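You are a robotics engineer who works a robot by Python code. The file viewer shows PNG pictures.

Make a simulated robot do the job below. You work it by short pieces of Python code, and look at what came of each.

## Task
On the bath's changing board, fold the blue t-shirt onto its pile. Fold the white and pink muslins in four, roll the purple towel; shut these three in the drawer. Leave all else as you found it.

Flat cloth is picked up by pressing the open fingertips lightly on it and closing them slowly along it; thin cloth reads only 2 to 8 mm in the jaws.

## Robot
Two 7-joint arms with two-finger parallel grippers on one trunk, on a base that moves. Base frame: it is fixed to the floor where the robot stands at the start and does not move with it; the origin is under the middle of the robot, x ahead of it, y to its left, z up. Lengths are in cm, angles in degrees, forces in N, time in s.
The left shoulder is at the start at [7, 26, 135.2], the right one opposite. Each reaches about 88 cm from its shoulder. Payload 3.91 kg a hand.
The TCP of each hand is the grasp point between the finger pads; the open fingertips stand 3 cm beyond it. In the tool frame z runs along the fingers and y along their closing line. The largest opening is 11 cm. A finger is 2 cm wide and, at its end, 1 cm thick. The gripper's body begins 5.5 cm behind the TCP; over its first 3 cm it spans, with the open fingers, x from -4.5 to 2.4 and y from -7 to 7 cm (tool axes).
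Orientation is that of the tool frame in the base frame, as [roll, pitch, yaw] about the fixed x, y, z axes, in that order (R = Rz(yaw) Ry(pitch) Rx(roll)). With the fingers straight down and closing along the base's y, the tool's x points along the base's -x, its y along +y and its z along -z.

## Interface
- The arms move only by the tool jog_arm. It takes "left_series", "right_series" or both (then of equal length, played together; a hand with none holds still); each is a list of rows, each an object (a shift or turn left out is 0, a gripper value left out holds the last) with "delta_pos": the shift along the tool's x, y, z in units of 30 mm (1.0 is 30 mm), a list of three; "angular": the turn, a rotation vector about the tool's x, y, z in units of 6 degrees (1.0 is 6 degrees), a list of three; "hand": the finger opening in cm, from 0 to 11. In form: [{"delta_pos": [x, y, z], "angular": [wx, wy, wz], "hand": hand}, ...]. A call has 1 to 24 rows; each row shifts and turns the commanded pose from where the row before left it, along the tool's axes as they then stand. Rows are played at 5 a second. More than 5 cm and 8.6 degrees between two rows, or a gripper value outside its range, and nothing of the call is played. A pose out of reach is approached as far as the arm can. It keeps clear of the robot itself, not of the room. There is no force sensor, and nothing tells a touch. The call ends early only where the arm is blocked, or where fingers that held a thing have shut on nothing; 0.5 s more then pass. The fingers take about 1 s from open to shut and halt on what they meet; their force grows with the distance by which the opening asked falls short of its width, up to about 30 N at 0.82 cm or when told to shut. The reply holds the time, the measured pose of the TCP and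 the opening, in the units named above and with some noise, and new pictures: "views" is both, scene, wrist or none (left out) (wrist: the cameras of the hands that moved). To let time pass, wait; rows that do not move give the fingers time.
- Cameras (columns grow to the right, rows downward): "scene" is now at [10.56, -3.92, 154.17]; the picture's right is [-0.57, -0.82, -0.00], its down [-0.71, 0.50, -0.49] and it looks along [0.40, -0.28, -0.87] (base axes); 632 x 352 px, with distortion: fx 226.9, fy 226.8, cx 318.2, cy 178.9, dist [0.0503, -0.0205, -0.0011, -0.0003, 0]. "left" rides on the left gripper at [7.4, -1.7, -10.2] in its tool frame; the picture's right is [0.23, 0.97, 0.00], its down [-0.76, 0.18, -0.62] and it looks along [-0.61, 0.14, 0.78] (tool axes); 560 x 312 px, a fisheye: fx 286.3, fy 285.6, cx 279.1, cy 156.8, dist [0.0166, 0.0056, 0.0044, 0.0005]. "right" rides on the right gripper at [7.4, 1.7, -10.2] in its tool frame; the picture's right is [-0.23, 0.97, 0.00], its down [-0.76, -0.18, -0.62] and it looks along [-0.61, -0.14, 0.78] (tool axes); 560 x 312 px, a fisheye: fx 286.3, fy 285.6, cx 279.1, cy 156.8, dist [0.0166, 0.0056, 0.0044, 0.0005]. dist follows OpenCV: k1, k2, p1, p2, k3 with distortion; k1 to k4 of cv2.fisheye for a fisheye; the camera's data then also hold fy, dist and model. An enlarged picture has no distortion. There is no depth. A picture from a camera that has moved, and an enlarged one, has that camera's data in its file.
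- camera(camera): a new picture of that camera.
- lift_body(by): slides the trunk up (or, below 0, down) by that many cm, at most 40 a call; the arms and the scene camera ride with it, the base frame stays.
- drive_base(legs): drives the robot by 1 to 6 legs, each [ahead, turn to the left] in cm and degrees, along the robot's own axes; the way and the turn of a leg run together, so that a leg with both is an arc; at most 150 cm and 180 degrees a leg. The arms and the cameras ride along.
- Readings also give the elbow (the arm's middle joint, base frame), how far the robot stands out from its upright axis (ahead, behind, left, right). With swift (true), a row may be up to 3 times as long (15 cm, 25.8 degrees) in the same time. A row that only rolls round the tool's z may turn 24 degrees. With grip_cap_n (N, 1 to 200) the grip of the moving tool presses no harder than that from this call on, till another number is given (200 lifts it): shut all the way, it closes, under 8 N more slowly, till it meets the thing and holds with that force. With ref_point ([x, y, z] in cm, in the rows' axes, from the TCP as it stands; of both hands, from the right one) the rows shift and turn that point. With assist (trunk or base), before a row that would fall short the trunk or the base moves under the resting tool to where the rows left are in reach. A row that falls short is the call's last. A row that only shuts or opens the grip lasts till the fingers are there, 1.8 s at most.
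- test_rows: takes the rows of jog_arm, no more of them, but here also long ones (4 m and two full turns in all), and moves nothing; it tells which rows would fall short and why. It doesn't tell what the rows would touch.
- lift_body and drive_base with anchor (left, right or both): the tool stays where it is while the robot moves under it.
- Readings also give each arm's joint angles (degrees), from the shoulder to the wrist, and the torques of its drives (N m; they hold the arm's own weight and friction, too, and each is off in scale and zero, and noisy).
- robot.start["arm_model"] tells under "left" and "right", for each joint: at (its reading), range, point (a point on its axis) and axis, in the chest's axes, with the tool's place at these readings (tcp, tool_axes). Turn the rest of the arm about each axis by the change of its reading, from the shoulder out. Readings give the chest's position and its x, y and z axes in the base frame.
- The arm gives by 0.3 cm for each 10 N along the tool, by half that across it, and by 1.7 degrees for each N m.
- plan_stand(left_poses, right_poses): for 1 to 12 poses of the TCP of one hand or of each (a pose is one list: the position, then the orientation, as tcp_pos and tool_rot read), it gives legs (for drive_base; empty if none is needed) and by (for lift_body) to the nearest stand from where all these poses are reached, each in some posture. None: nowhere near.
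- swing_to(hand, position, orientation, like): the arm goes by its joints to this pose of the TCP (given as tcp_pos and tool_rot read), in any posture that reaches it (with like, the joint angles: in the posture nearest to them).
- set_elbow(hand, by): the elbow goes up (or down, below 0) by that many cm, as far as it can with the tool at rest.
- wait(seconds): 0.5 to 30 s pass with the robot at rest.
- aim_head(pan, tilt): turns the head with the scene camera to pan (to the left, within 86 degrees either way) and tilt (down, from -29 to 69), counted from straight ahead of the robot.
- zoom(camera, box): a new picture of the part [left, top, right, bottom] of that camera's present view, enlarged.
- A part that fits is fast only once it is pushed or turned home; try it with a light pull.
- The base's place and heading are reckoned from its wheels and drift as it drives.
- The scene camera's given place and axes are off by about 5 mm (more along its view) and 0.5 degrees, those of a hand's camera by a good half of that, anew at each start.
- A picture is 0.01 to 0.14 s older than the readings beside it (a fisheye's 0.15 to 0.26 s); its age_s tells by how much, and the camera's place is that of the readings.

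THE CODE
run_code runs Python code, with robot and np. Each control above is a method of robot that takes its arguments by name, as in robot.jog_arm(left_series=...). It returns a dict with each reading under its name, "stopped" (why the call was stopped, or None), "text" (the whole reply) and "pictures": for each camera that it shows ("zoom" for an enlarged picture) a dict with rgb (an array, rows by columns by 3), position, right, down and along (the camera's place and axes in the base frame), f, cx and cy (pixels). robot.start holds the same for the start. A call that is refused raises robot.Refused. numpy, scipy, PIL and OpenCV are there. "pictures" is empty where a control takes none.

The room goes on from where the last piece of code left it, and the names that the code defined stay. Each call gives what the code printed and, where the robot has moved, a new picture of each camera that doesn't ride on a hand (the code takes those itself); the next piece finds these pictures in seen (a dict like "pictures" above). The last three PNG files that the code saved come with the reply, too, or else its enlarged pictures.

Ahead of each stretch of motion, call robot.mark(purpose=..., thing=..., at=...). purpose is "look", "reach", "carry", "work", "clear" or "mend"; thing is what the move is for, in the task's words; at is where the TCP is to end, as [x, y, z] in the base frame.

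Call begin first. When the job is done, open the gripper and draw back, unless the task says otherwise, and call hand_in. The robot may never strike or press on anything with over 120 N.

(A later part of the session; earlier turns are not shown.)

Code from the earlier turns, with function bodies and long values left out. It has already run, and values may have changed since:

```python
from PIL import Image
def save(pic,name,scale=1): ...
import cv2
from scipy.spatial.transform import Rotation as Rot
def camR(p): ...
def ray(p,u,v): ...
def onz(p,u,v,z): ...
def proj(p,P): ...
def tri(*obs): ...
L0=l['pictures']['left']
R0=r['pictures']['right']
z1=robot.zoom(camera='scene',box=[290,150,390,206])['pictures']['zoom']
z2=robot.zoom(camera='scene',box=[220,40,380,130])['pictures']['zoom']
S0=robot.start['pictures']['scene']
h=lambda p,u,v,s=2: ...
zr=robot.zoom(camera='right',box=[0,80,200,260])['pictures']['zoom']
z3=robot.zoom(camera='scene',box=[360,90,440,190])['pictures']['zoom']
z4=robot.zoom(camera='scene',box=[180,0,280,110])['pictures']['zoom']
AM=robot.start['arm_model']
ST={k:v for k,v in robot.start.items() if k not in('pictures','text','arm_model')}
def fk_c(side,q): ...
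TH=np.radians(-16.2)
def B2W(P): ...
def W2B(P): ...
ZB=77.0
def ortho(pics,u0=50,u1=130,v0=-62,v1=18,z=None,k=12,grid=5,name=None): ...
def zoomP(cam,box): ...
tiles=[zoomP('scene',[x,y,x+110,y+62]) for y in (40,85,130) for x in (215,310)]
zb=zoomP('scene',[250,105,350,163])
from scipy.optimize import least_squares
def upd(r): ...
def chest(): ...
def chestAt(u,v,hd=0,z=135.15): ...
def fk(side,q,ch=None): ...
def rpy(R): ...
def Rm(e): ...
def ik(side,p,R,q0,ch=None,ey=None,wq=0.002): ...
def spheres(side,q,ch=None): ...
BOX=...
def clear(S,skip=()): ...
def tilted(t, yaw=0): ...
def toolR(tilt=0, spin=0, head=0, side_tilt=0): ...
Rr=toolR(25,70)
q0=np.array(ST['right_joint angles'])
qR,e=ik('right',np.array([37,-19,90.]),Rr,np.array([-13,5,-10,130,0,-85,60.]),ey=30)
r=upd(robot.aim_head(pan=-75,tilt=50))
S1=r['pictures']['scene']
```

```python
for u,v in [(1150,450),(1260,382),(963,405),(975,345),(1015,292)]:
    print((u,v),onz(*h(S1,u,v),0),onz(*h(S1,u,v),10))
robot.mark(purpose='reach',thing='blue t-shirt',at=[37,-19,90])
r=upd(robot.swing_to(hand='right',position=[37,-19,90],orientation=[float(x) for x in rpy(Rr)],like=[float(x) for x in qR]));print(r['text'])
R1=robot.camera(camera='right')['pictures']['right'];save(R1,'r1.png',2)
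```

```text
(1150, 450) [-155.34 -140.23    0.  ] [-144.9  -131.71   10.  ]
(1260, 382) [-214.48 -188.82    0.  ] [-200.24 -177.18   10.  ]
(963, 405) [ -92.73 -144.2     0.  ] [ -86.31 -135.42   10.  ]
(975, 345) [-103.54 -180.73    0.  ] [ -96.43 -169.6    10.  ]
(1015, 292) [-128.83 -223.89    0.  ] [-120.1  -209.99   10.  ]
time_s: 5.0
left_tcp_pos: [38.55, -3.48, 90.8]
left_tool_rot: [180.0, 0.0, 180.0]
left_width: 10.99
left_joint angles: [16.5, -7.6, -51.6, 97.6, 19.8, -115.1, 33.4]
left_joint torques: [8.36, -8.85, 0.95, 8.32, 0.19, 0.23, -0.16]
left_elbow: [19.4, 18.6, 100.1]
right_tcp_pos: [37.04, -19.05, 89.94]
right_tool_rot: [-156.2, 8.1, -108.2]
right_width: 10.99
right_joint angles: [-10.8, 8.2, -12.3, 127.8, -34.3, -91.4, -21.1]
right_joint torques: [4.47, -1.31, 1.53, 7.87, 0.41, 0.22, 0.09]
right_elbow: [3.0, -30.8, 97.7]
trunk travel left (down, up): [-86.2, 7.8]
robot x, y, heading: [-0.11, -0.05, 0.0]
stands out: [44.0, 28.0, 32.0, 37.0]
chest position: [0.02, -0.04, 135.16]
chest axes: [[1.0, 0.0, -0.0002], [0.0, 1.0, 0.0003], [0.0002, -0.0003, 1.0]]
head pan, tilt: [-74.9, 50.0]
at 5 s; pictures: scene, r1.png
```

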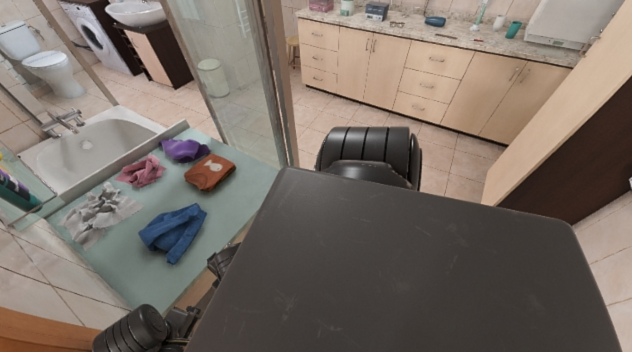

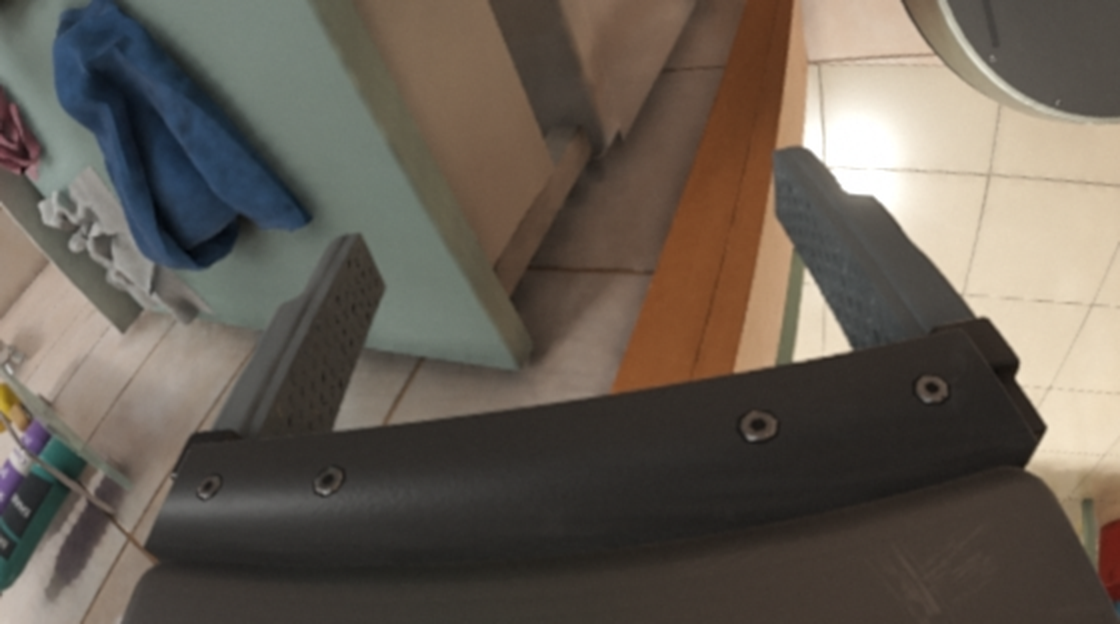

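```python
for zz in (10,20,25,30,35,40):
    P=np.array([onz(*h(R1,u,v),zz) for u,v in [(903,3),(935,55),(985,97),(1050,118),(1110,123)]]);print(zz,np.hypot(P[:,0],P[:,1]),P[:,:2].round(0).tolist())
print('board FL',W2B(onz(*h(R1,521,368),77)),W2B(onz(*h(R1,370,349),77)),W2B(onz(*h(R1,305,0),77)))
print('FL tri',tri(h(R1,521,368),h(R0,1100,440)))
X,e=tri(h(R1,311,220),h(zb,388,572));print('cuff',W2B(X),e)
X,e=tri(h(R1,303,228),h(zb,435,640));print('cuff',W2B(X),e)
X,e=tri(h(R1,130,482),h(z4,532,485));print('shelf wall corner',W2B(X),e)
X,e=tri(h(R1,124,333),h(z2,62,285));print('board BL',W2B(X),e)
print('jamb floor',[W2B(onz(*h(R1,u,v),0)) for u,v in [(745,2),(803,2),(808,60)]])
zs=zoomP('right',[0,60,180,312]);save(zs,'zs.png',2)
S1b=seen['scene']
zs2=zoomP('scene',[0,130,120,240]);save(zs2,'zs2.png',2)
```

```text
10 [27.89 29.16 30.5  31.46 33.54] [[27.0, 6.0], [25.0, 15.0], [19.0, 24.0], [8.0, 30.0], [-3.0, 33.0]]
20 [27.57 27.48 27.1  26.23 26.76] [[27.0, 2.0], [25.0, 11.0], [20.0, 19.0], [10.0, 24.0], [1.0, 27.0]]
25 [27.58 26.9  25.71 23.91 23.56] [[28.0, 0.0], [26.0, 8.0], [20.0, 16.0], [12.0, 21.0], [3.0, 23.0]]
30 [27.7  26.51 24.59 21.87 20.57] [[28.0, -1.0], [26.0, 6.0], [21.0, 13.0], [13.0, 18.0], [5.0, 20.0]]
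35 [27.94 26.32 23.77 20.2  17.89] [[28.0, -3.0], [26.0, 4.0], [22.0, 10.0], [14.0, 14.0], [6.0, 17.0]]
40 [28.29 26.34 23.29 19.   15.68] [[28.0, -5.0], [26.0, 1.0], [22.0, 7.0], [15.0, 11.0], [8.0, 13.0]]
board FL [57.52 15.11 77.  ] [74.4  15.49 77.  ] [ 58.1  -14.36  77.  ]
FL tri (array([53.69, -6.14, 81.  ]), [0.10253289577689464, 0.10253289577688153])
cuff [65.98 -2.88 80.01] [1.3071606438630408, 1.3071606438630317]
cuff [61.89 -4.08 82.49] [0.4765258956669677, 0.47652589566696535]
shelf wall corner [91.67 11.29 99.8 ] [0.5688627272449107, 0.5688627272449107]
board BL [112.08   8.66  85.29] [0.04980389005782218, 0.04980389005783304]
jamb floor [array([49.9, 15.2,  0. ]), array([40.1 , 15.92,  0.  ]), array([40.37, 26.75,  0.  ])]
at 5 s; pictures: zs.png, zs2.png
```

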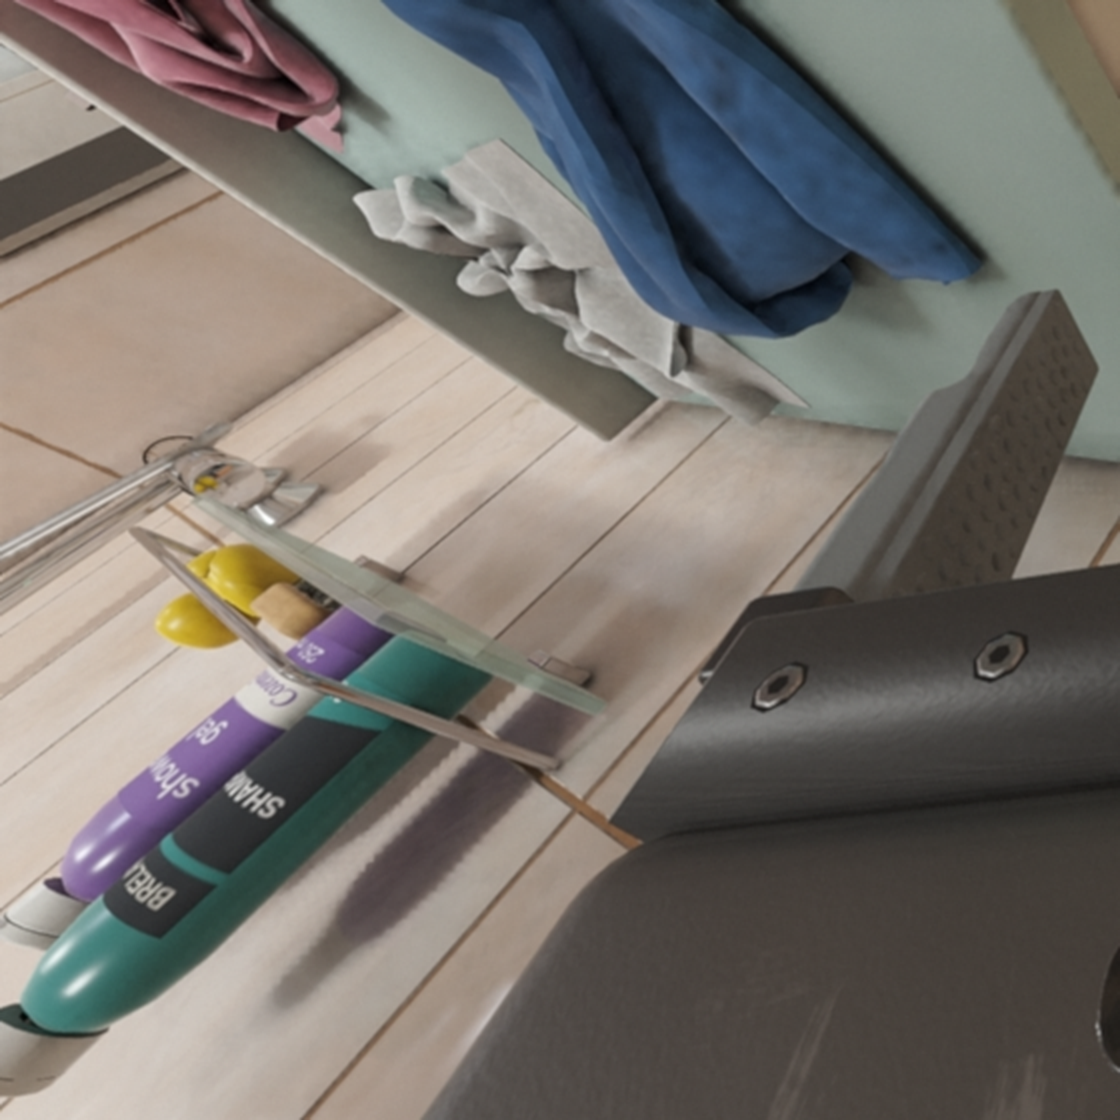

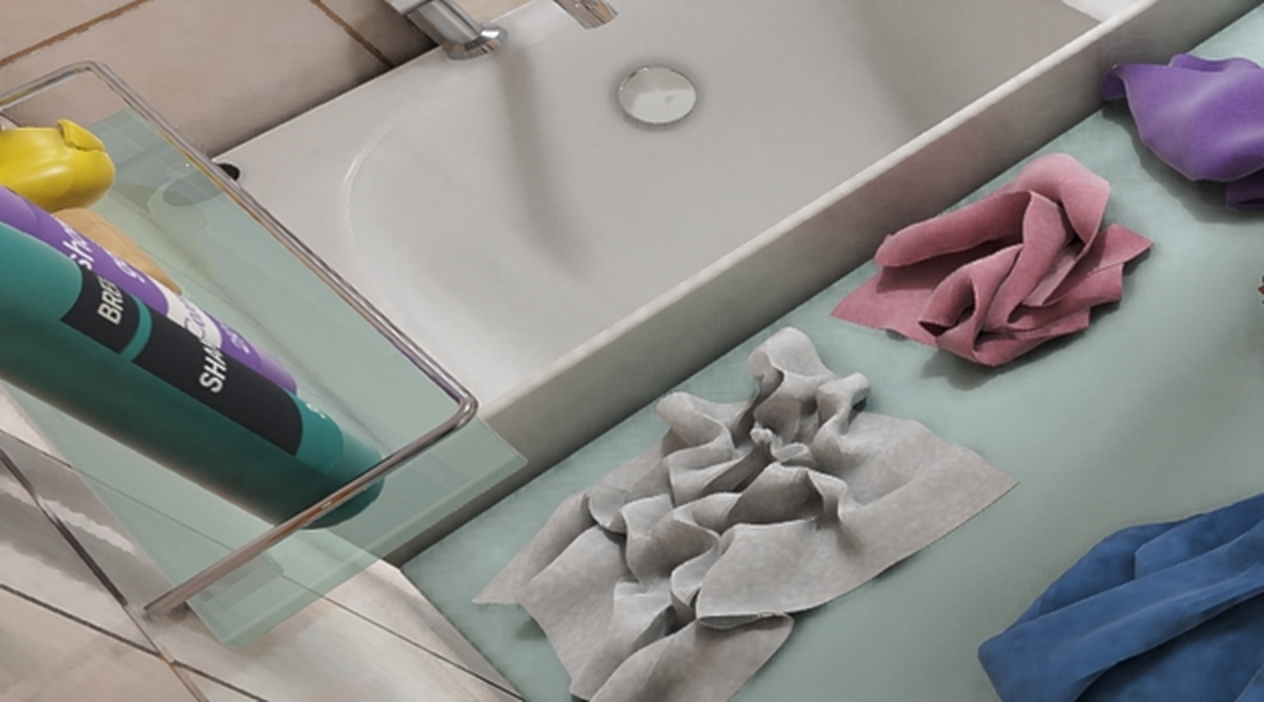

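```python
BOX['board']=([55.5,-57,0],[125,12,80]);BOX['shelf']=([89,-1,98],[135,12,128]);BOX['wall']=([40,12.5,0],[200,28,250])
def sim_drive(legs,x0=None,verbose=True):
    x,y,hd=ST['robot x, y, heading'] if x0 is None else x0
    worst={}
    for a,t in legs:
        n=30
        for i in range(n):
            hd+=t/n/2;x+=a/n*np.cos(np.radians(hd));y+=a/n*np.sin(np.radians(hd));hd+=t/n/2
            ch=(np.array([x,y,ST['chest position'][2]]),Rot.from_euler('z',hd,degrees=True).as_matrix())
            for s in('left','right','base'):
                S=np.array([[x,y,15,28.]]) if s=='base' else spheres(s,ST[s+'_joint angles'],ch)
                for k,(d,j) in clear(S).items():
                    if d<worst.get((s,k),(99,))[0]: worst[(s,k)]=(d,j)
    if verbose: print('end',W2B([x,y,0]),hd-np.degrees(TH),{k:v for k,v in worst.items() if v[0]<9})
    return x,y,hd
sim_drive([[0,-84],[17,0],[13,67.8],[4,0]])
sim_drive([[0,-92],[16,0],[12,75.8],[7,0]])
sim_drive([[0,-92],[17.5,0],[10,75.8],[8,0]])
```

```text
end [ 20.5  -22.65   0.  ] -6.039613253960852e-14 {('left', 'wall'): (-0.4, 13), ('left', 'post'): (7.9, 14), ('left', 'board'): (7.8, 16), ('right', 'post'): (0.4, 17), ('right', 'glass'): (4.9, 17), ('right', 'board'): (5.2, 16), ('base', 'board'): (7.0, 0)}
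end [ 19.63 -22.44   0.  ] 1.3500311979441904e-13 {('left', 'wall'): (-0.3, 13), ('left', 'board'): (7.8, 16), ('right', 'post'): (2.9, 17), ('right', 'glass'): (7.4, 17), ('right', 'board'): (5.6, 16), ('base', 'board'): (7.9, 0)}
end [ 19.53 -22.75   0.  ] 1.3500311979441904e-13 {('left', 'wall'): (-0.3, 13), ('left', 'board'): (7.8, 16), ('right', 'post'): (3.2, 17), ('right', 'glass'): (7.8, 17), ('right', 'board'): (5.6, 16), ('base', 'board'): (8.0, 0)}
at 5 s; pictures: none, as the robot has not moved
```

```python
legs=[[0,-97],[20,0],[6,80.8],[13,0]]
x,y,hd=sim_drive(legs)
robot.mark(purpose='reach',thing='blue t-shirt',at=[float(x+30),float(y-28),90])
r=upd(robot.drive_base(legs=legs));print(r['text'])
r=upd(robot.aim_head(pan=0,tilt=55));S2=r['pictures']['scene'];save(S2,'s2.png',2)
L2=robot.camera(camera='left')['pictures']['left'];R2=robot.camera(camera='right')['pictures']['right'];save(L2,'l2.png',2);save(R2,'r2.png',2)
```

```text
end [ 20.31 -23.4    0.  ] 1.0658141036401503e-14 {('left', 'wall'): (-0.2, 13), ('left', 'board'): (7.8, 16), ('right', 'post'): (3.1, 15), ('right', 'glass'): (7.5, 15), ('right', 'board'): (5.3, 16), ('base', 'board'): (7.2, 0)}
time_s: 15.7
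left_tcp_pos: [48.92, -42.31, 90.85]
left_tool_rot: [180.0, 0.1, 163.6]
left_width: 10.99
left_joint angles: [16.5, -7.6, -51.6, 97.6, 19.8, -115.1, 33.4]
left_joint torques: [8.4, -9.42, 0.81, 8.37, 0.16, 0.25, -0.12]
left_elbow: [36.8, -15.8, 100.1]
right_tcp_pos: [43.05, -56.83, 90.04]
right_tool_rot: [-156.2, 8.2, -124.6]
right_width: 10.99
right_joint angles: [-10.8, 8.1, -12.2, 127.9, -34.1, -91.5, -21.3]
right_joint torques: [3.76, -0.91, 1.55, 8.32, 0.33, 0.4, 0.14]
right_elbow: [7.1, -58.5, 97.7]
trunk travel left (down, up): [-86.2, 7.8]
robot x, y, heading: [12.88, -28.01, -16.5]
stands out: [44.0, 28.0, 32.0, 37.0]
chest position: [12.83, -28.17, 135.16]
chest axes: [[0.9596, -0.2812, 0.0012], [0.2812, 0.9596, 0.0001], [-0.0012, 0.0002, 1.0]]
head pan, tilt: [-74.9, 50.0]
at 18 s; pictures: scene, s2.png, l2.png, r2.png
```

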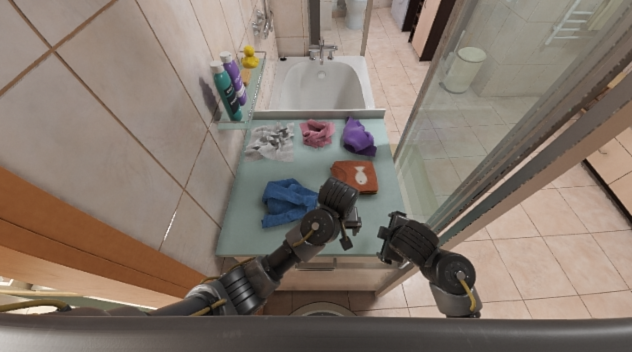

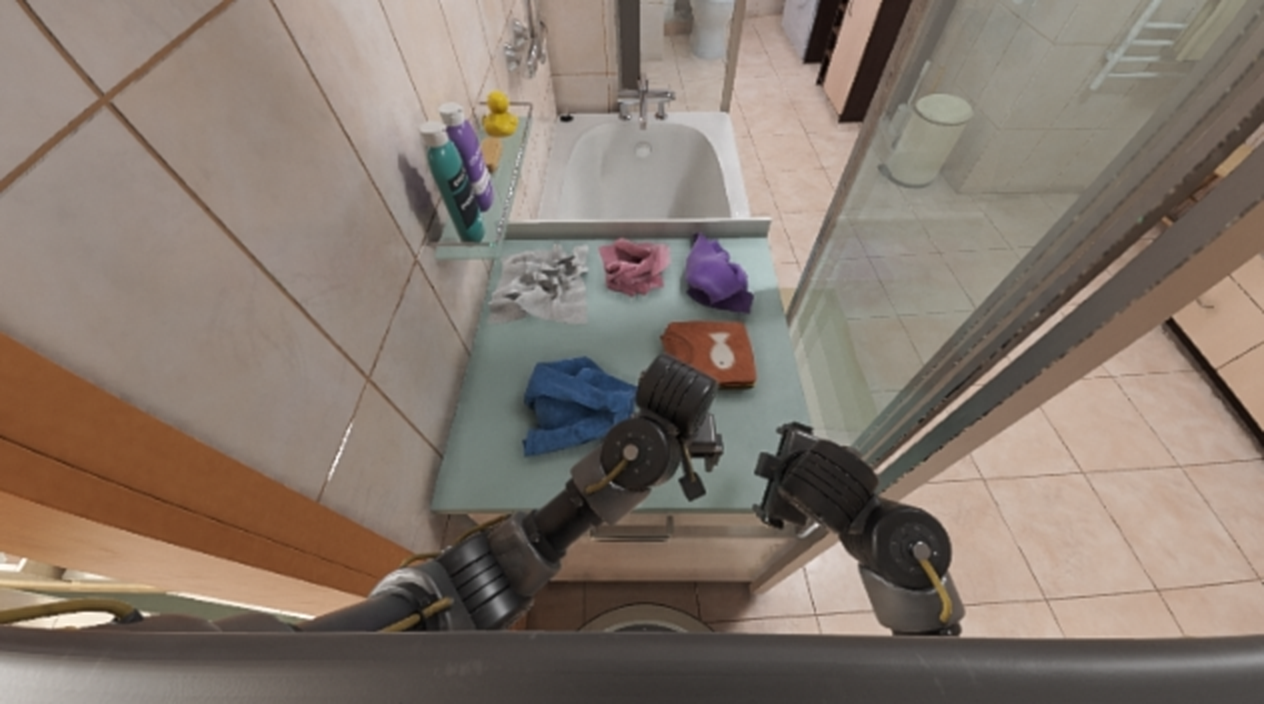

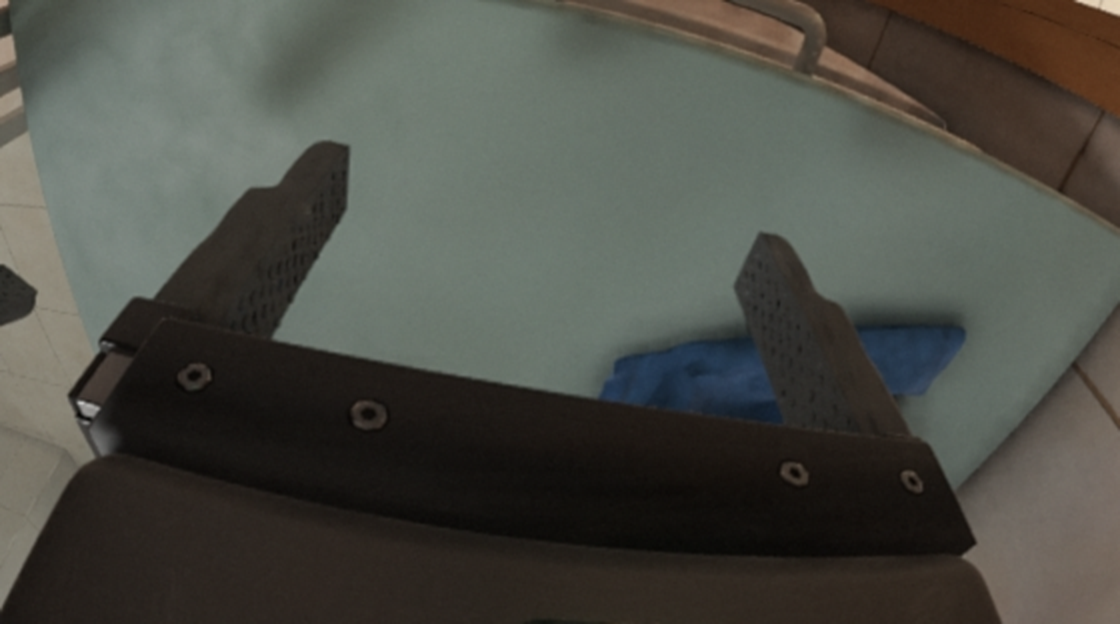

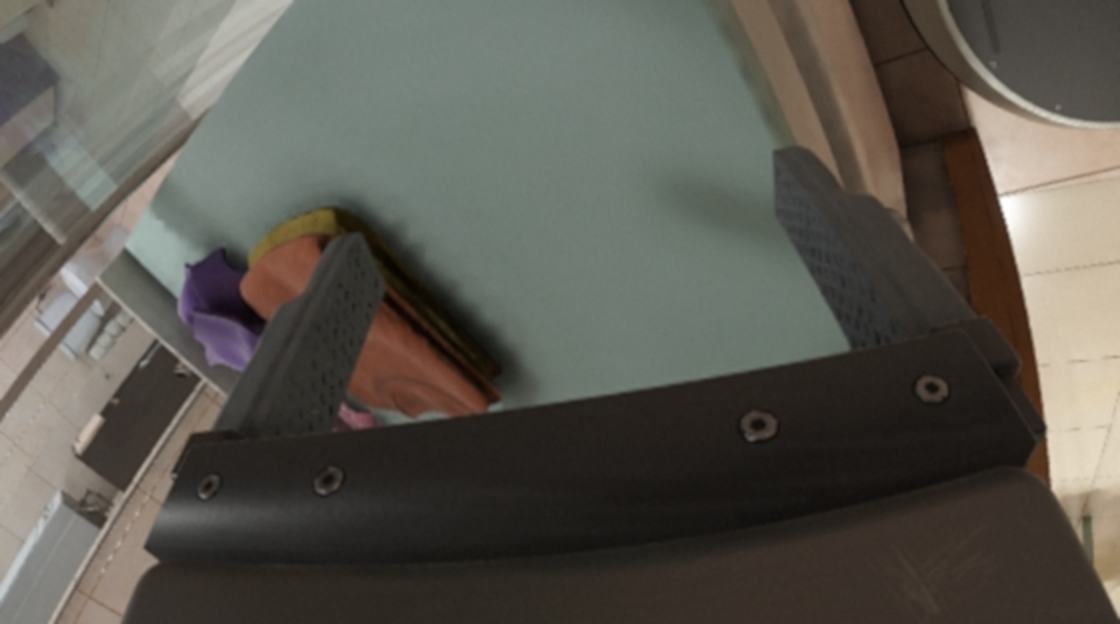

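```python
a1=zoomP('scene',[235,105,345,167]);save(a1,'a1.png',2)
a2=zoomP('scene',[315,100,425,162]);save(a2,'a2.png',2)
a3=zoomP('scene',[205,195,345,273]);save(a3,'a3.png',2)
```

```text
at 18 s; pictures: a1.png, a2.png, a3.png
```

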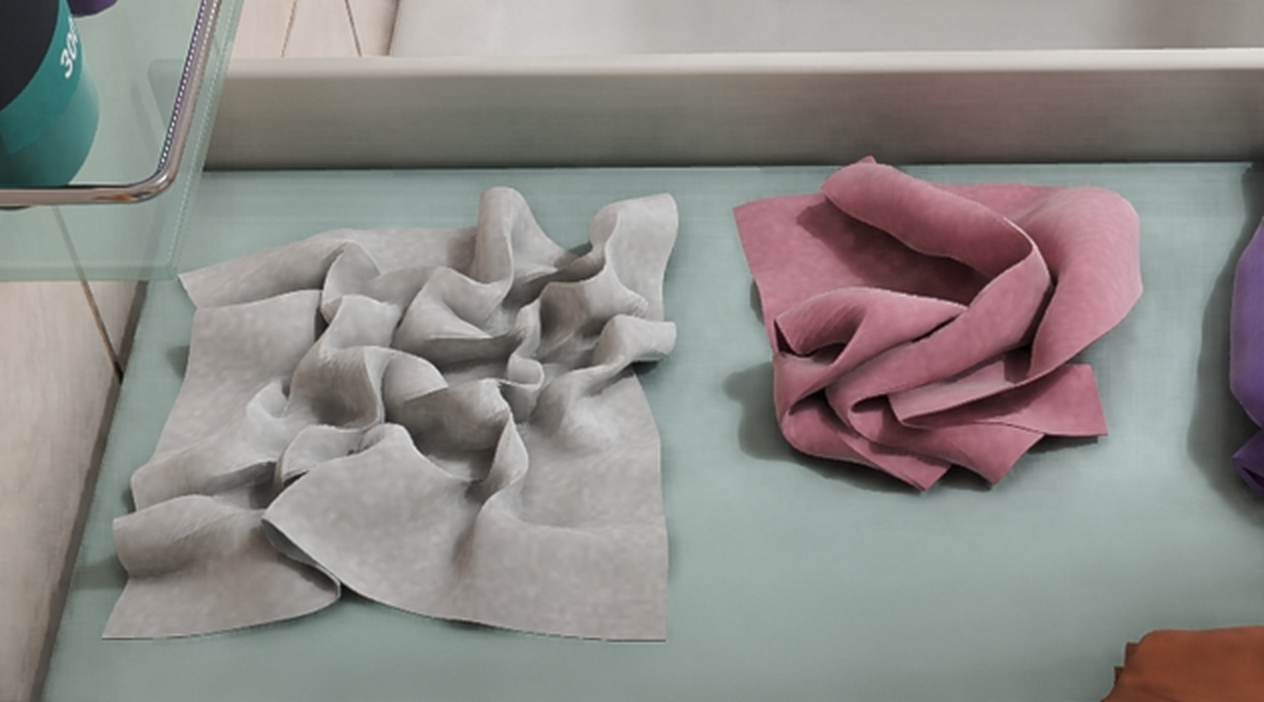

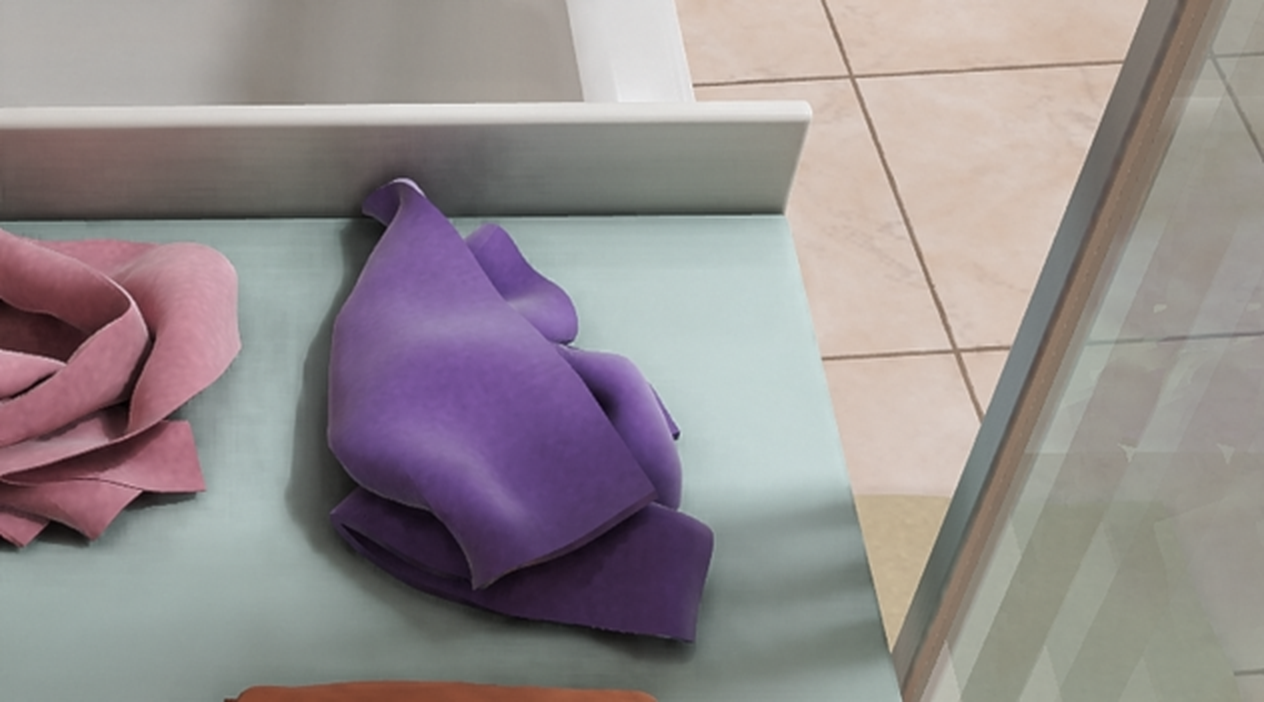

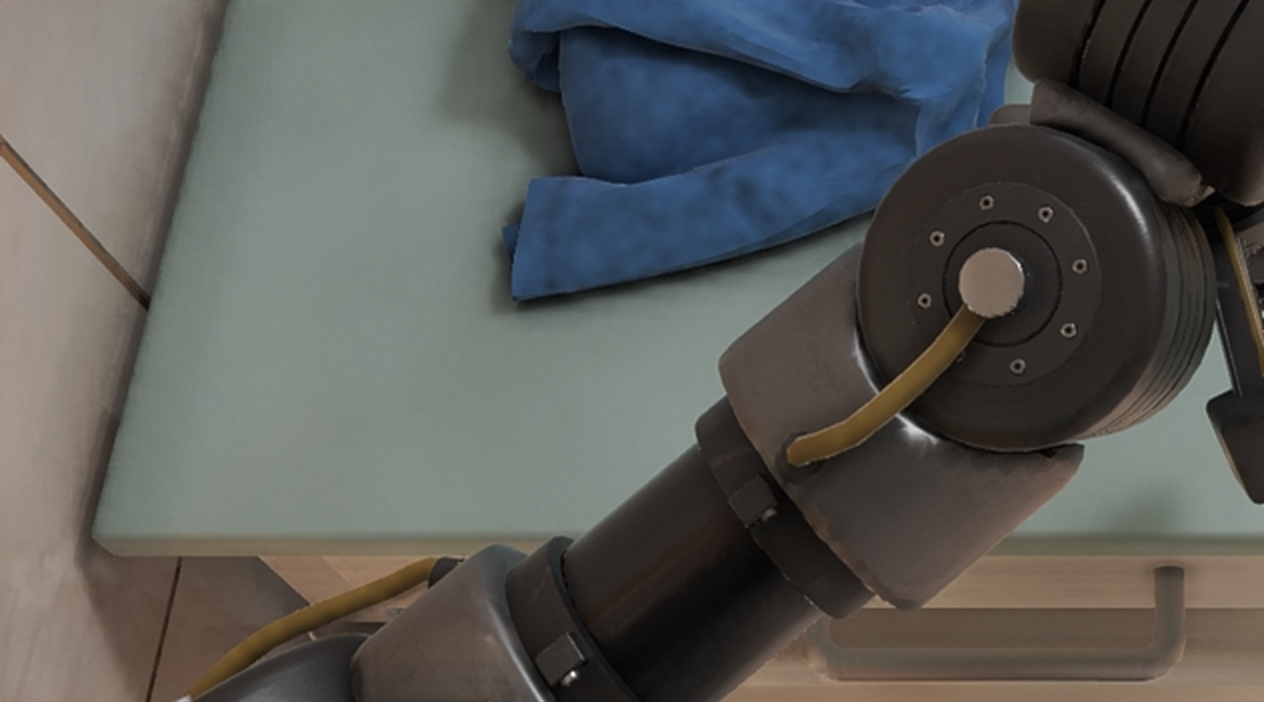

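```python
a4=zoomP('scene',[315,195,445,267]);save(a4,'a4.png',2)
a5=zoomP('right',[30,70,270,230]);save(a5,'a5.png',2)
a6=zoomP('left',[280,0,560,220]);save(a6,'a6.png',2)
```

```text
at 18 s; pictures: a4.png, a5.png, a6.png
```

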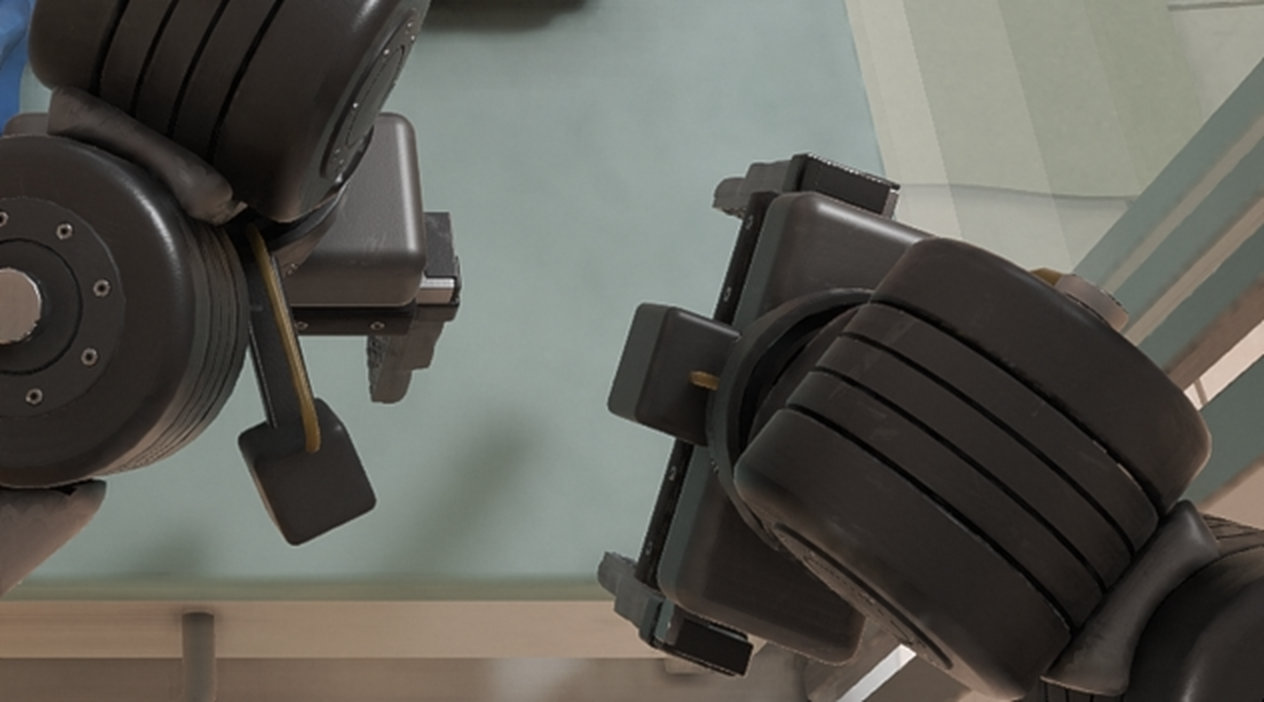

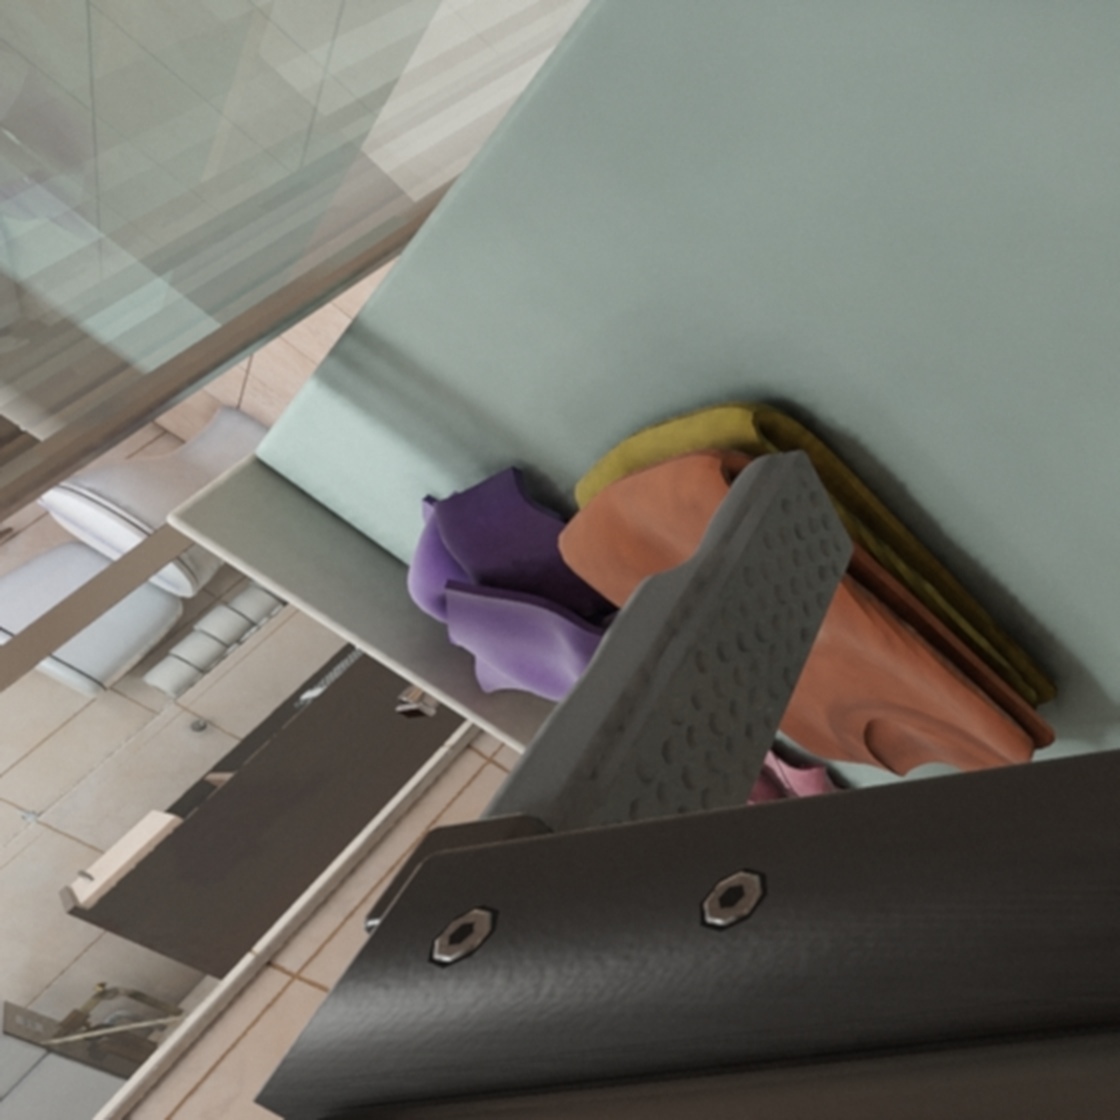

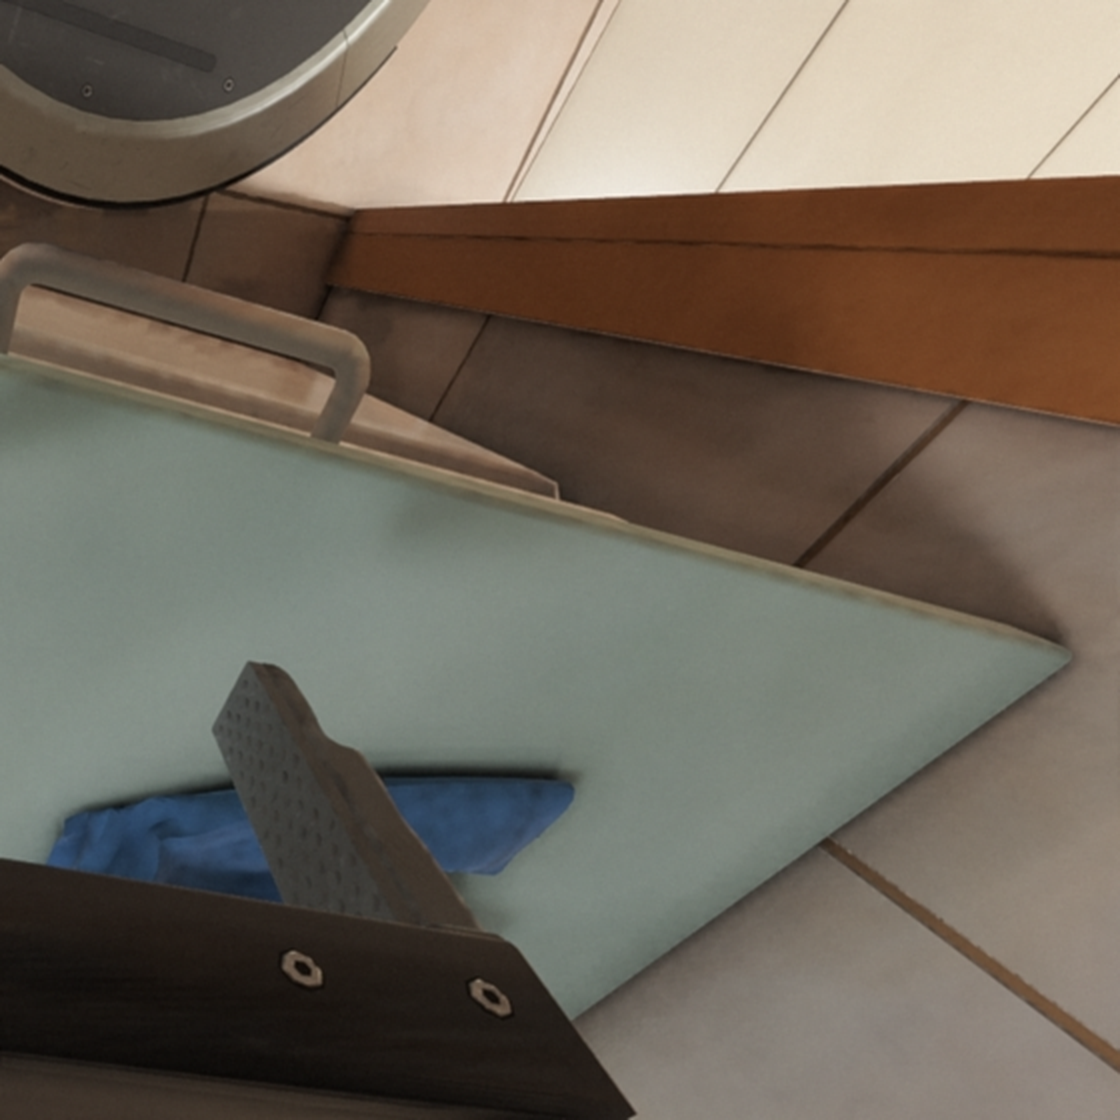

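```python
PICS=dict(z1=(z1,'s',1),z2=(z2,'s',1),z3=(z3,'s',1),zb=(zb,'s',1),zs2=(zs2,'s',1),zs=(zs,'r',1),zr=(zr,'r',1),R0=(R0,'r',1),R1=(R1,'r',1),L0=(L0,'l',1),
 a1=(a1,'s',2),a2=(a2,'s',2),a3=(a3,'s',2),a4=(a4,'s',2),a5=(a5,'r',2),a6=(a6,'l',2),L2=(L2,'l',2),R2=(R2,'r',2),S2=(S2,'s',2))
for k,(p,c,s) in PICS.items(): print(k,p['along'],round(p['f']),p['rgb'].shape)
OBS={'wFR':dict(z2=(517,479),zs2=(1018,484),zs=(501,139),a1=(666,640)),
'wFL':dict(z2=(153,563),zs=(808,406),a1=(103,637)),
'wBL':dict(z2=(96,347),zs2=(472,602),a1=(178,275)),
'pBL':dict(z2=(446,228),zs2=(831,315),zs=(342,150),a1=(734,208)),
'pR':dict(z2=(739,301),zs2=(1153,243),a1=(1108,434),a2=(205,490)),
'bBL':dict(z2=(62,285),zs2=(400,568),zs=(660,400)),
'bBR':dict(z2=(1019,76),a2=(785,214),a5=(256,455)),
'rail':dict(a2=(810,108),a5=(168,518)),
'pu1':dict(z2=(1057,316),a2=(694,643),a5=(516,466)),
'pu2':dict(z2=(1021,222),a2=(654,493),a5=(447,587)),
'bFL':dict(R1=(521,368),a3=(93,537),a6=(1072,655)),
'bFR':dict(z3=(706,353),zr=(418,700)),
'hL':dict(z1=(398,425),L0=(150,138),R0=(766,320),a3=(820,662),a6=(352,352)),
'hR':dict(z1=(770,310),R0=(535,314),L0=(12,78),a3=(1168,662),a6=(20,262)),
'hRb':dict(z1=(742,228),R0=(533,353),a3=(1168,572)),
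'cuff':dict(zb=(435,640),R1=(311,220),a3=(514,300),a6=(574,788)),
'jamb':dict(L0=(570,2),R0=(792,8),a6=(353,211),R2=(975,128)),
'panL':dict(L0=(530,70),R0=(783,88)),
}
def TP(pos,rot): return np.array(pos,float),Rm(rot)
poseR0=TP([31.25,-37.01,85.92],[180,0,180]);poseL0=TP([38.54,-3.46,90.81],[180,0,180])
poseR2=TP(ST['right_tcp_pos'],ST['right_tool_rot']);poseL2=TP(ST['left_tcp_pos'],ST['left_tool_rot'])
for nm,p,po in(('R0',R0,poseR0),('L0',L0,poseL0),('a4R',a4,poseR2),('a4L',a4,poseL2),('z1',z1,poseR0)):
    print(nm,[((x,y),((proj(p,po[0]+po[1]@np.array([x,y,3]))[0]+.5)*2-.5).round(0).tolist()) for x in(1,-1) for y in(5.5,-5.5)])
```

```text
z1 [ 0.4  -0.28 -0.87] 1423 (351, 632, 3)
z2 [ 0.4  -0.28 -0.87] 904 (351, 632, 3)
z3 [ 0.4  -0.28 -0.87] 803 (351, 632, 3)
zb [ 0.4  -0.28 -0.87] 1383 (351, 632, 3)
zs2 [ 0.17 -0.62 -0.77] 739 (351, 632, 3)
zs [ 0.64  0.52 -0.57] 393 (560, 560, 3)
zr [ 0.61 -0.14 -0.78] 461 (560, 560, 3)
R0 [ 0.61 -0.14 -0.78] 286 (312, 560, 3)
R1 [ 0.64  0.52 -0.57] 286 (312, 560, 3)
L0 [ 0.61  0.14 -0.78] 286 (312, 560, 3)
a1 [ 0.55 -0.16 -0.82] 1292 (351, 632, 3)
a2 [ 0.55 -0.16 -0.82] 1292 (351, 632, 3)
a3 [ 0.55 -0.16 -0.82] 1028 (351, 632, 3)
a4 [ 0.55 -0.16 -0.82] 1112 (351, 632, 3)
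a5 [ 0.76  0.32 -0.57] 480 (560, 560, 3)
a6 [ 0.62 -0.04 -0.78] 339 (560, 560, 3)
L2 [ 0.62 -0.04 -0.78] 286 (312, 560, 3)
R2 [ 0.76  0.32 -0.57] 286 (312, 560, 3)
S2 [ 0.55 -0.16 -0.82] 227 (352, 632, 3)
R0 [((1, 5.5), [758.0, 153.0]), ((1, -5.5), [357.0, 236.0]), ((-1, 5.5), [761.0, 219.0]), ((-1, -5.5), [384.0, 292.0])]
L0 [((1, 5.5), [762.0, 237.0]), ((1, -5.5), [362.0, 154.0]), ((-1, 5.5), [735.0, 293.0]), ((-1, -5.5), [359.0, 220.0])]
a4R [((1, 5.5), [614.0, 584.0]), ((1, -5.5), [717.0, 246.0]), ((-1, 5.5), [553.0, 561.0]), ((-1, -5.5), [657.0, 224.0])]
a4L [((1, 5.5), [-34.0, 419.0]), ((1, -5.5), [319.0, 419.0]), ((-1, 5.5), [-33.0, 358.0]), ((-1, -5.5), [315.0, 357.0])]
z1 [((1, 5.5), [774.0, 622.0]), ((1, -5.5), [1075.0, 418.0]), ((-1, 5.5), [728.0, 567.0]), ((-1, -5.5), [1028.0, 368.0])]
at 18 s; pictures: none, as the robot has not moved
```

```python
def applyerr(p,e):
    q=dict(p);C=camR(p);q['position']=np.array(p['position'])+C.T@e[:3]
    C2=Rot.from_rotvec(np.radians(e[3:])).as_matrix()@C;q['right'],q['down'],q['along']=C2;return q
def odo(p,o):
    q=dict(p);Rz=Rot.from_euler('z',o[2],degrees=True).as_matrix()
    q['position']=Rz@np.array(p['position'])+np.array([o[0],o[1],0])
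    for k in('right','down','along'): q[k]=Rz@np.array(p[k])
    return q
FIX=[('a4',poseL2,(1,-5.6,3),(372,402)),('a4',poseR2,(-1,-5.6,3),(716,205)),('z1',poseR0,(1,5.6,3),(820,612)),
 ('R2',poseR2,(1,-5.6,3),(360,234)),('R2',poseR2,(-1,-5.6,3),(385,288)),('R2',poseR2,(1,5.6,3),(775,150)),('R2',poseR2,(-1,5.6,3),(776,213)),
 ('L2',poseL2,(1,5.6,3),(760,234)),('L2',poseL2,(-1,5.6,3),(735,287)),('L2',poseL2,(1,-5.6,3),(349,146)),('L2',poseL2,(-1,-5.6,3),(348,212))]
names=list(OBS)
def rayres(p,uv,X):
    d=ray(*h(p,*uv));v=X-np.array(p['position']);n=np.linalg.norm(v);return np.cross(d,v/n),n
def BA(x0=None):
    X0=[tri(*[h(PICS[k][0],*uv) for k,uv in OBS[n].items()])[0] for n in names]
    x=np.concatenate([np.zeros(22),np.ravel(X0)]);x[21]=79
    def f(x,rep=False):
        E=dict(s=x[0:6],l=x[6:12],r=x[12:18]);o=x[18:21];zb_=x[21];X=x[22:].reshape(-1,3)
        PP={k:applyerr(p,E[c]) for k,(p,c,s) in PICS.items()}
        PO={k:(odo(PP[k],o) if PICS[k][2]==1 else PP[k]) for k in PP}
        res=[*(E['s']/[.5,.5,.8,.5,.5,.5]),*(E['l']/.3),*(E['r']/.3),*(o/[1.5,1.5,1.5])]
        for n,Xi in zip(names,X):
            rr=[]
            for k,uv in OBS[n].items():
                e,dist=rayres(PO[k],uv,Xi);sig=np.hypot(0.002,(0.25 if n[0] in'hc' else 0.12)/dist);res+=list(e/sig);rr.append(round(np.linalg.norm(e)*dist,2))
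            if n[0]=='b': res.append((Xi[2]-zb_)/.15)
            if n in('wFR','wFL'): res.append((Xi[2]-zb_-.3)/.2)
            if n in('jamb','panL'): res.append(Xi[2]/.5)
            if rep: print(n,W2B(Xi),rr)
        for k,po,tp,uv in FIX:
            e,dist=rayres(PP[k],uv,po[0]+po[1]@np.array(tp));res+=list(e*dist/.2)
            if rep: print('fix',k,round(np.linalg.norm(e)*dist,2),end='; ')
        return np.array(res)
    s=least_squares(f,x,loss='soft_l1');f(s.x,True);print('\n',s.x[:6],s.x[6:12],s.x[12:18],s.x[18:22]);return s.x
xb=BA()
ERR=dict(scene=xb[0:6],left=xb[6:12],right=xb[12:18])
```

```text
wFR [ 93.49 -11.27  79.96] [np.float64(0.04), np.float64(0.04), np.float64(0.02), np.float64(0.08)]
wFL [93.95  9.75 79.91] [np.float64(0.08), np.float64(0.09), np.float64(0.05)]
wBL [113.15  10.25  80.06] [np.float64(0.05), np.float64(0.03), np.float64(0.05)]
pBL [117.2  -12.72  79.82] [np.float64(0.04), np.float64(0.01), np.float64(0.05), np.float64(0.05)]
pR [103.49 -28.03  80.3 ] [np.float64(0.02), np.float64(0.08), np.float64(0.05), np.float64(0.01)]
bBL [120.04  11.56  79.7 ] [np.float64(0.11), np.float64(0.09), np.float64(0.12)]
bBR [119.87 -53.37  79.71] [np.float64(0.08), np.float64(0.05), np.float64(0.11)]
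rail [120.45 -53.45  84.78] [np.float64(0.02), np.float64(0.01)]
pu1 [ 95.57 -45.95  80.21] [np.float64(0.12), np.float64(0.1), np.float64(0.01)]
pu2 [ 98.55 -44.12  85.06] [np.float64(0.04), np.float64(0.04), np.float64(0.01)]
bFL [54.88 11.53 79.66] [np.float64(0.13), np.float64(0.06), np.float64(0.1)]
bFR [ 55.2  -53.53  79.63] [np.float64(0.12), np.float64(0.07)]
hL [ 52.49 -14.24  70.85] [np.float64(0.15), np.float64(0.1), np.float64(0.14), np.float64(0.16), np.float64(0.17)]
hR [ 52.69 -27.61  70.73] [np.float64(0.05), np.float64(0.24), np.float64(0.22), np.float64(0.11), np.float64(0.11)]
hRb [ 55.99 -27.82  70.81] [np.float64(0.12), np.float64(0.11), np.float64(0.06)]
cuff [63.47 -2.71 80.72] [np.float64(0.19), np.float64(0.1), np.float64(0.07), np.float64(0.2)]
jamb [41.42 11.81 -0.17] [np.float64(0.41), np.float64(0.19), np.float64(0.36), np.float64(0.17)]
panL [55.67 12.34  0.36] [np.float64(0.29), np.float64(0.35)]
fix a4 0.03; fix a4 0.21; fix z1 0.4; fix R2 0.09; fix R2 0.08; fix R2 0.08; fix R2 0.04; fix L2 0.08; fix L2 0.04; fix L2 0.05; fix L2 0.03; 
 [-0.26  0.24  0.22  0.23  0.96 -0.22] [ 0.12  0.1   0.17  0.01 -0.12 -0.09] [-0.16  0.08  0.16 -0.    0.21  0.24] [-0.23  0.12 -0.01 79.67]
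at 18 s; pictures: none, as the robot has not moved
```

```python
from scipy.interpolate import PchipInterpolator, CubicHermiteSpline
ZB=79.7
BOX={'wall':([41,11.8,0],[200,28,250]),'post':([51.5,-58,0],[56,-53.3,250]),'glass':([56,-58,0],[100,-53.8,250]),'board':([55,-53.5,0],[120,11.5,79.7]),'handle':([52,-28.5,70],[56,-13.5,71.5]),'pile':([77,-46,79],[93,-27,85]),'shelf':([88,0,98],[135,12,128]),'rail':([120,-54,79],[122,12,85])}
def fixp(p,cam): return applyerr(p,ERR[cam])
def pic(cam): return fixp(robot.camera(camera=cam)['pictures'][cam],cam)
def zoomP(cam,box): return fixp(robot.zoom(camera=cam,box=[int(round(b)) for b in box])['pictures']['zoom'],cam)
def onzB(p,u,v,z=None,s=2): return W2B(onz(*h(p,u,v,s),ZB if z is None else z))
def triB(*o):
    X,e=tri(*[h(*x) for x in o]);return W2B(X).round(2),np.round(e,2)
def TR(tilt=0,spin=0,head=0,side=0): return toolR(tilt,spin,head+np.degrees(TH),side)   # in board axes
def meas(s): return np.array(ST[s+'_tcp_pos'],float),Rm(ST[s+'_tool_rot'])
CMD={s:[*meas(s),11.0] for s in('left','right')}
def resync(*sides):
    for s in sides or('left','right'): CMD[s][0],CMD[s][1]=meas(s)
def samples(s,keys,ns):
    # keys: (pB or None, R or None, grip or None[, 'stop']); smooth curve through the keys
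    p,R,g=CMD[s];R0_=R;P=[W2B(p)];W=[np.zeros(3)];G=[g];stops=[0]
    for i,k in enumerate(keys):
        P.append(P[-1] if k[0] is None else np.array(k[0],float))
        W.append(W[-1] if k[1] is None else Rot.from_matrix(k[1]@R0_.T).as_rotvec())
        G.append(G[-1] if len(k)<3 or k[2] is None else k[2])
        if len(k)>3: stops.append(i+1)
    T=np.concatenate([[0],np.cumsum(ns)]);Y=np.hstack([P,W]);t=np.arange(1,T[-1]+1)
    D=PchipInterpolator(T,Y).derivative()(T) if len(T)>2 else np.zeros_like(Y)
    D[0]=(Y[1]-Y[0])/ns[0]*.5;D[-1]=(Y[-1]-Y[-2])/ns[-1]*.4
    for i in stops[1:]: D[i]=0
    y=CubicHermiteSpline(T,Y,D)(t);gg=np.interp(t,T,G)
    return [(B2W(a[:3]),Rot.from_rotvec(a[3:]).as_matrix()@R0_,float(b)) for a,b in zip(y,gg)]
def torows(s,sm,start=None):
    p,R,g=CMD[s] if start is None else start;rows=[]
    for p2,R2_,g2 in sm:
        d=R.T@(p2-p);w=Rot.from_matrix(R.T@R2_).as_rotvec(degrees=True)
        row={'delta_pos':[float(x) for x in d/3],'angular':[float(x) for x in w/6]}
        if abs(g2-g)>1e-6: row['hand']=float(np.clip(g2,0,11))
        rows.append(row);p,R,g=p2,R2_,g2
    return rows
def predict(s,sm,ch=None,q=None):
    q=np.array(ST[s+'_joint angles'] if q is None else q,float);worst={};emax=0;Q=[]
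    for p,R,g in sm:
        q,e=ik(s,p,R,q,ch,wq=0.01);emax=max(emax,e);Q.append(q);S=spheres(s,q,ch)
        for k,(d,j) in clear(S).items():
            if k=='board': d,j=clear(S[:-2])['board']
            if d<worst.get(k,(99,))[0]: worst[k]=(d,j)
    return Q,emax,{k:v for k,v in worst.items() if v[0]<4}
def status():
    for s in('left','right'):
        p,R=meas(s);dp=W2B(p)-W2B(CMD[s][0]);dr=Rot.from_matrix(R@CMD[s][1].T).as_rotvec(degrees=True)
        c={k:v for k,v in clear(spheres(s,ST[s+'_joint angles'])[:-2]).items() if v[0]<3.5}
        print(s[0].upper(),W2B(p),'err',dp,round(np.linalg.norm(dr),1),'w',ST[s+'_width'],'q',np.round(ST[s+'_joint angles']).astype(int).tolist(),'elb',W2B(ST[s+'_elbow']).round(0),c)
    print('  t',ST['time_s'],'chest',W2B(ST['chest position']))
LAST={}
def play(SM,dry=False,**kw):
    rows={s:torows(s,sm) for s,sm in SM.items()};n=len(next(iter(rows.values())))
    mx=max(np.linalg.norm(r['delta_pos'])*3 for s in rows for r in rows[s]);ma=max(np.linalg.norm(r['angular'])*6 for s in rows for r in rows[s])
    if dry:
        print('rows',n,'max step %.1f cm %.1f deg'%(mx,ma))
        for s,sm in SM.items():
            Q,e,w=predict(s,sm);print(' ',s,'q',Q[-1].round(0),'ikerr %.2f'%e,'elb',W2B(fk(s,Q[-1])[2][3]).round(0),w)
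        if n<=24:
            print('  test:',robot.test_rows(**{s+'_series':rows[s] for s in rows})['text'])
        return
    for i in range(0,n,24):
        r=upd(robot.jog_arm(**{s+'_series':rows[s][i:i+24] for s in rows},**kw));LAST['r']=r
        if r['stopped'] or 'short' in r['text']:
            print('STOPPED:',r['stopped'],[ln for ln in r['text'].split('\n') if 'short' in ln]);j=min(i+24,n)-1
            for s in SM: CMD[s][2]=SM[s][j][2]
            resync(*SM);status();return False
    for s,sm in SM.items(): CMD[s]=list(sm[-1])
    status();return True
def go(ns,L=None,R=None,dry=False,**kw):
    SM={}
    if L: SM['left']=samples('left',L,ns)
    if R: SM['right']=samples('right',R,ns)
    return play(SM,dry,**kw)
def mark(purpose,thing,pB): robot.mark(purpose=purpose,thing=thing,at=[float(x) for x in B2W(pB)])
status()
go([5,5],L=[([58,-13,91.5],TR(10,0)),([57,-1,91],TR(22,0))],dry=True)
```

```text
L [ 58.88 -26.99  90.8 ] err [0. 0. 0.] 0.0 w 10.99 q [16, -8, -52, 98, 20, -115, 33] elb [ 40.  -5. 100.] {}
R [ 57.29 -42.57  89.99] err [0. 0. 0.] 0.0 w 10.99 q [-11, 8, -12, 128, -34, -92, -21] elb [ 23. -54.  98.] {'post': (2.2, 15)}
  t 17.6 chest [ 20.33 -23.47 135.15]
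rows 10 max step 3.2 cm 2.8 deg
  left q [-11.  15. -20. 131.   8. -95.  17.] ikerr 0.43 elb [23. 11. 98.] {'wall': (2.9, 8)}
  test: every row is in reach
at 18 s; pictures: scene
```

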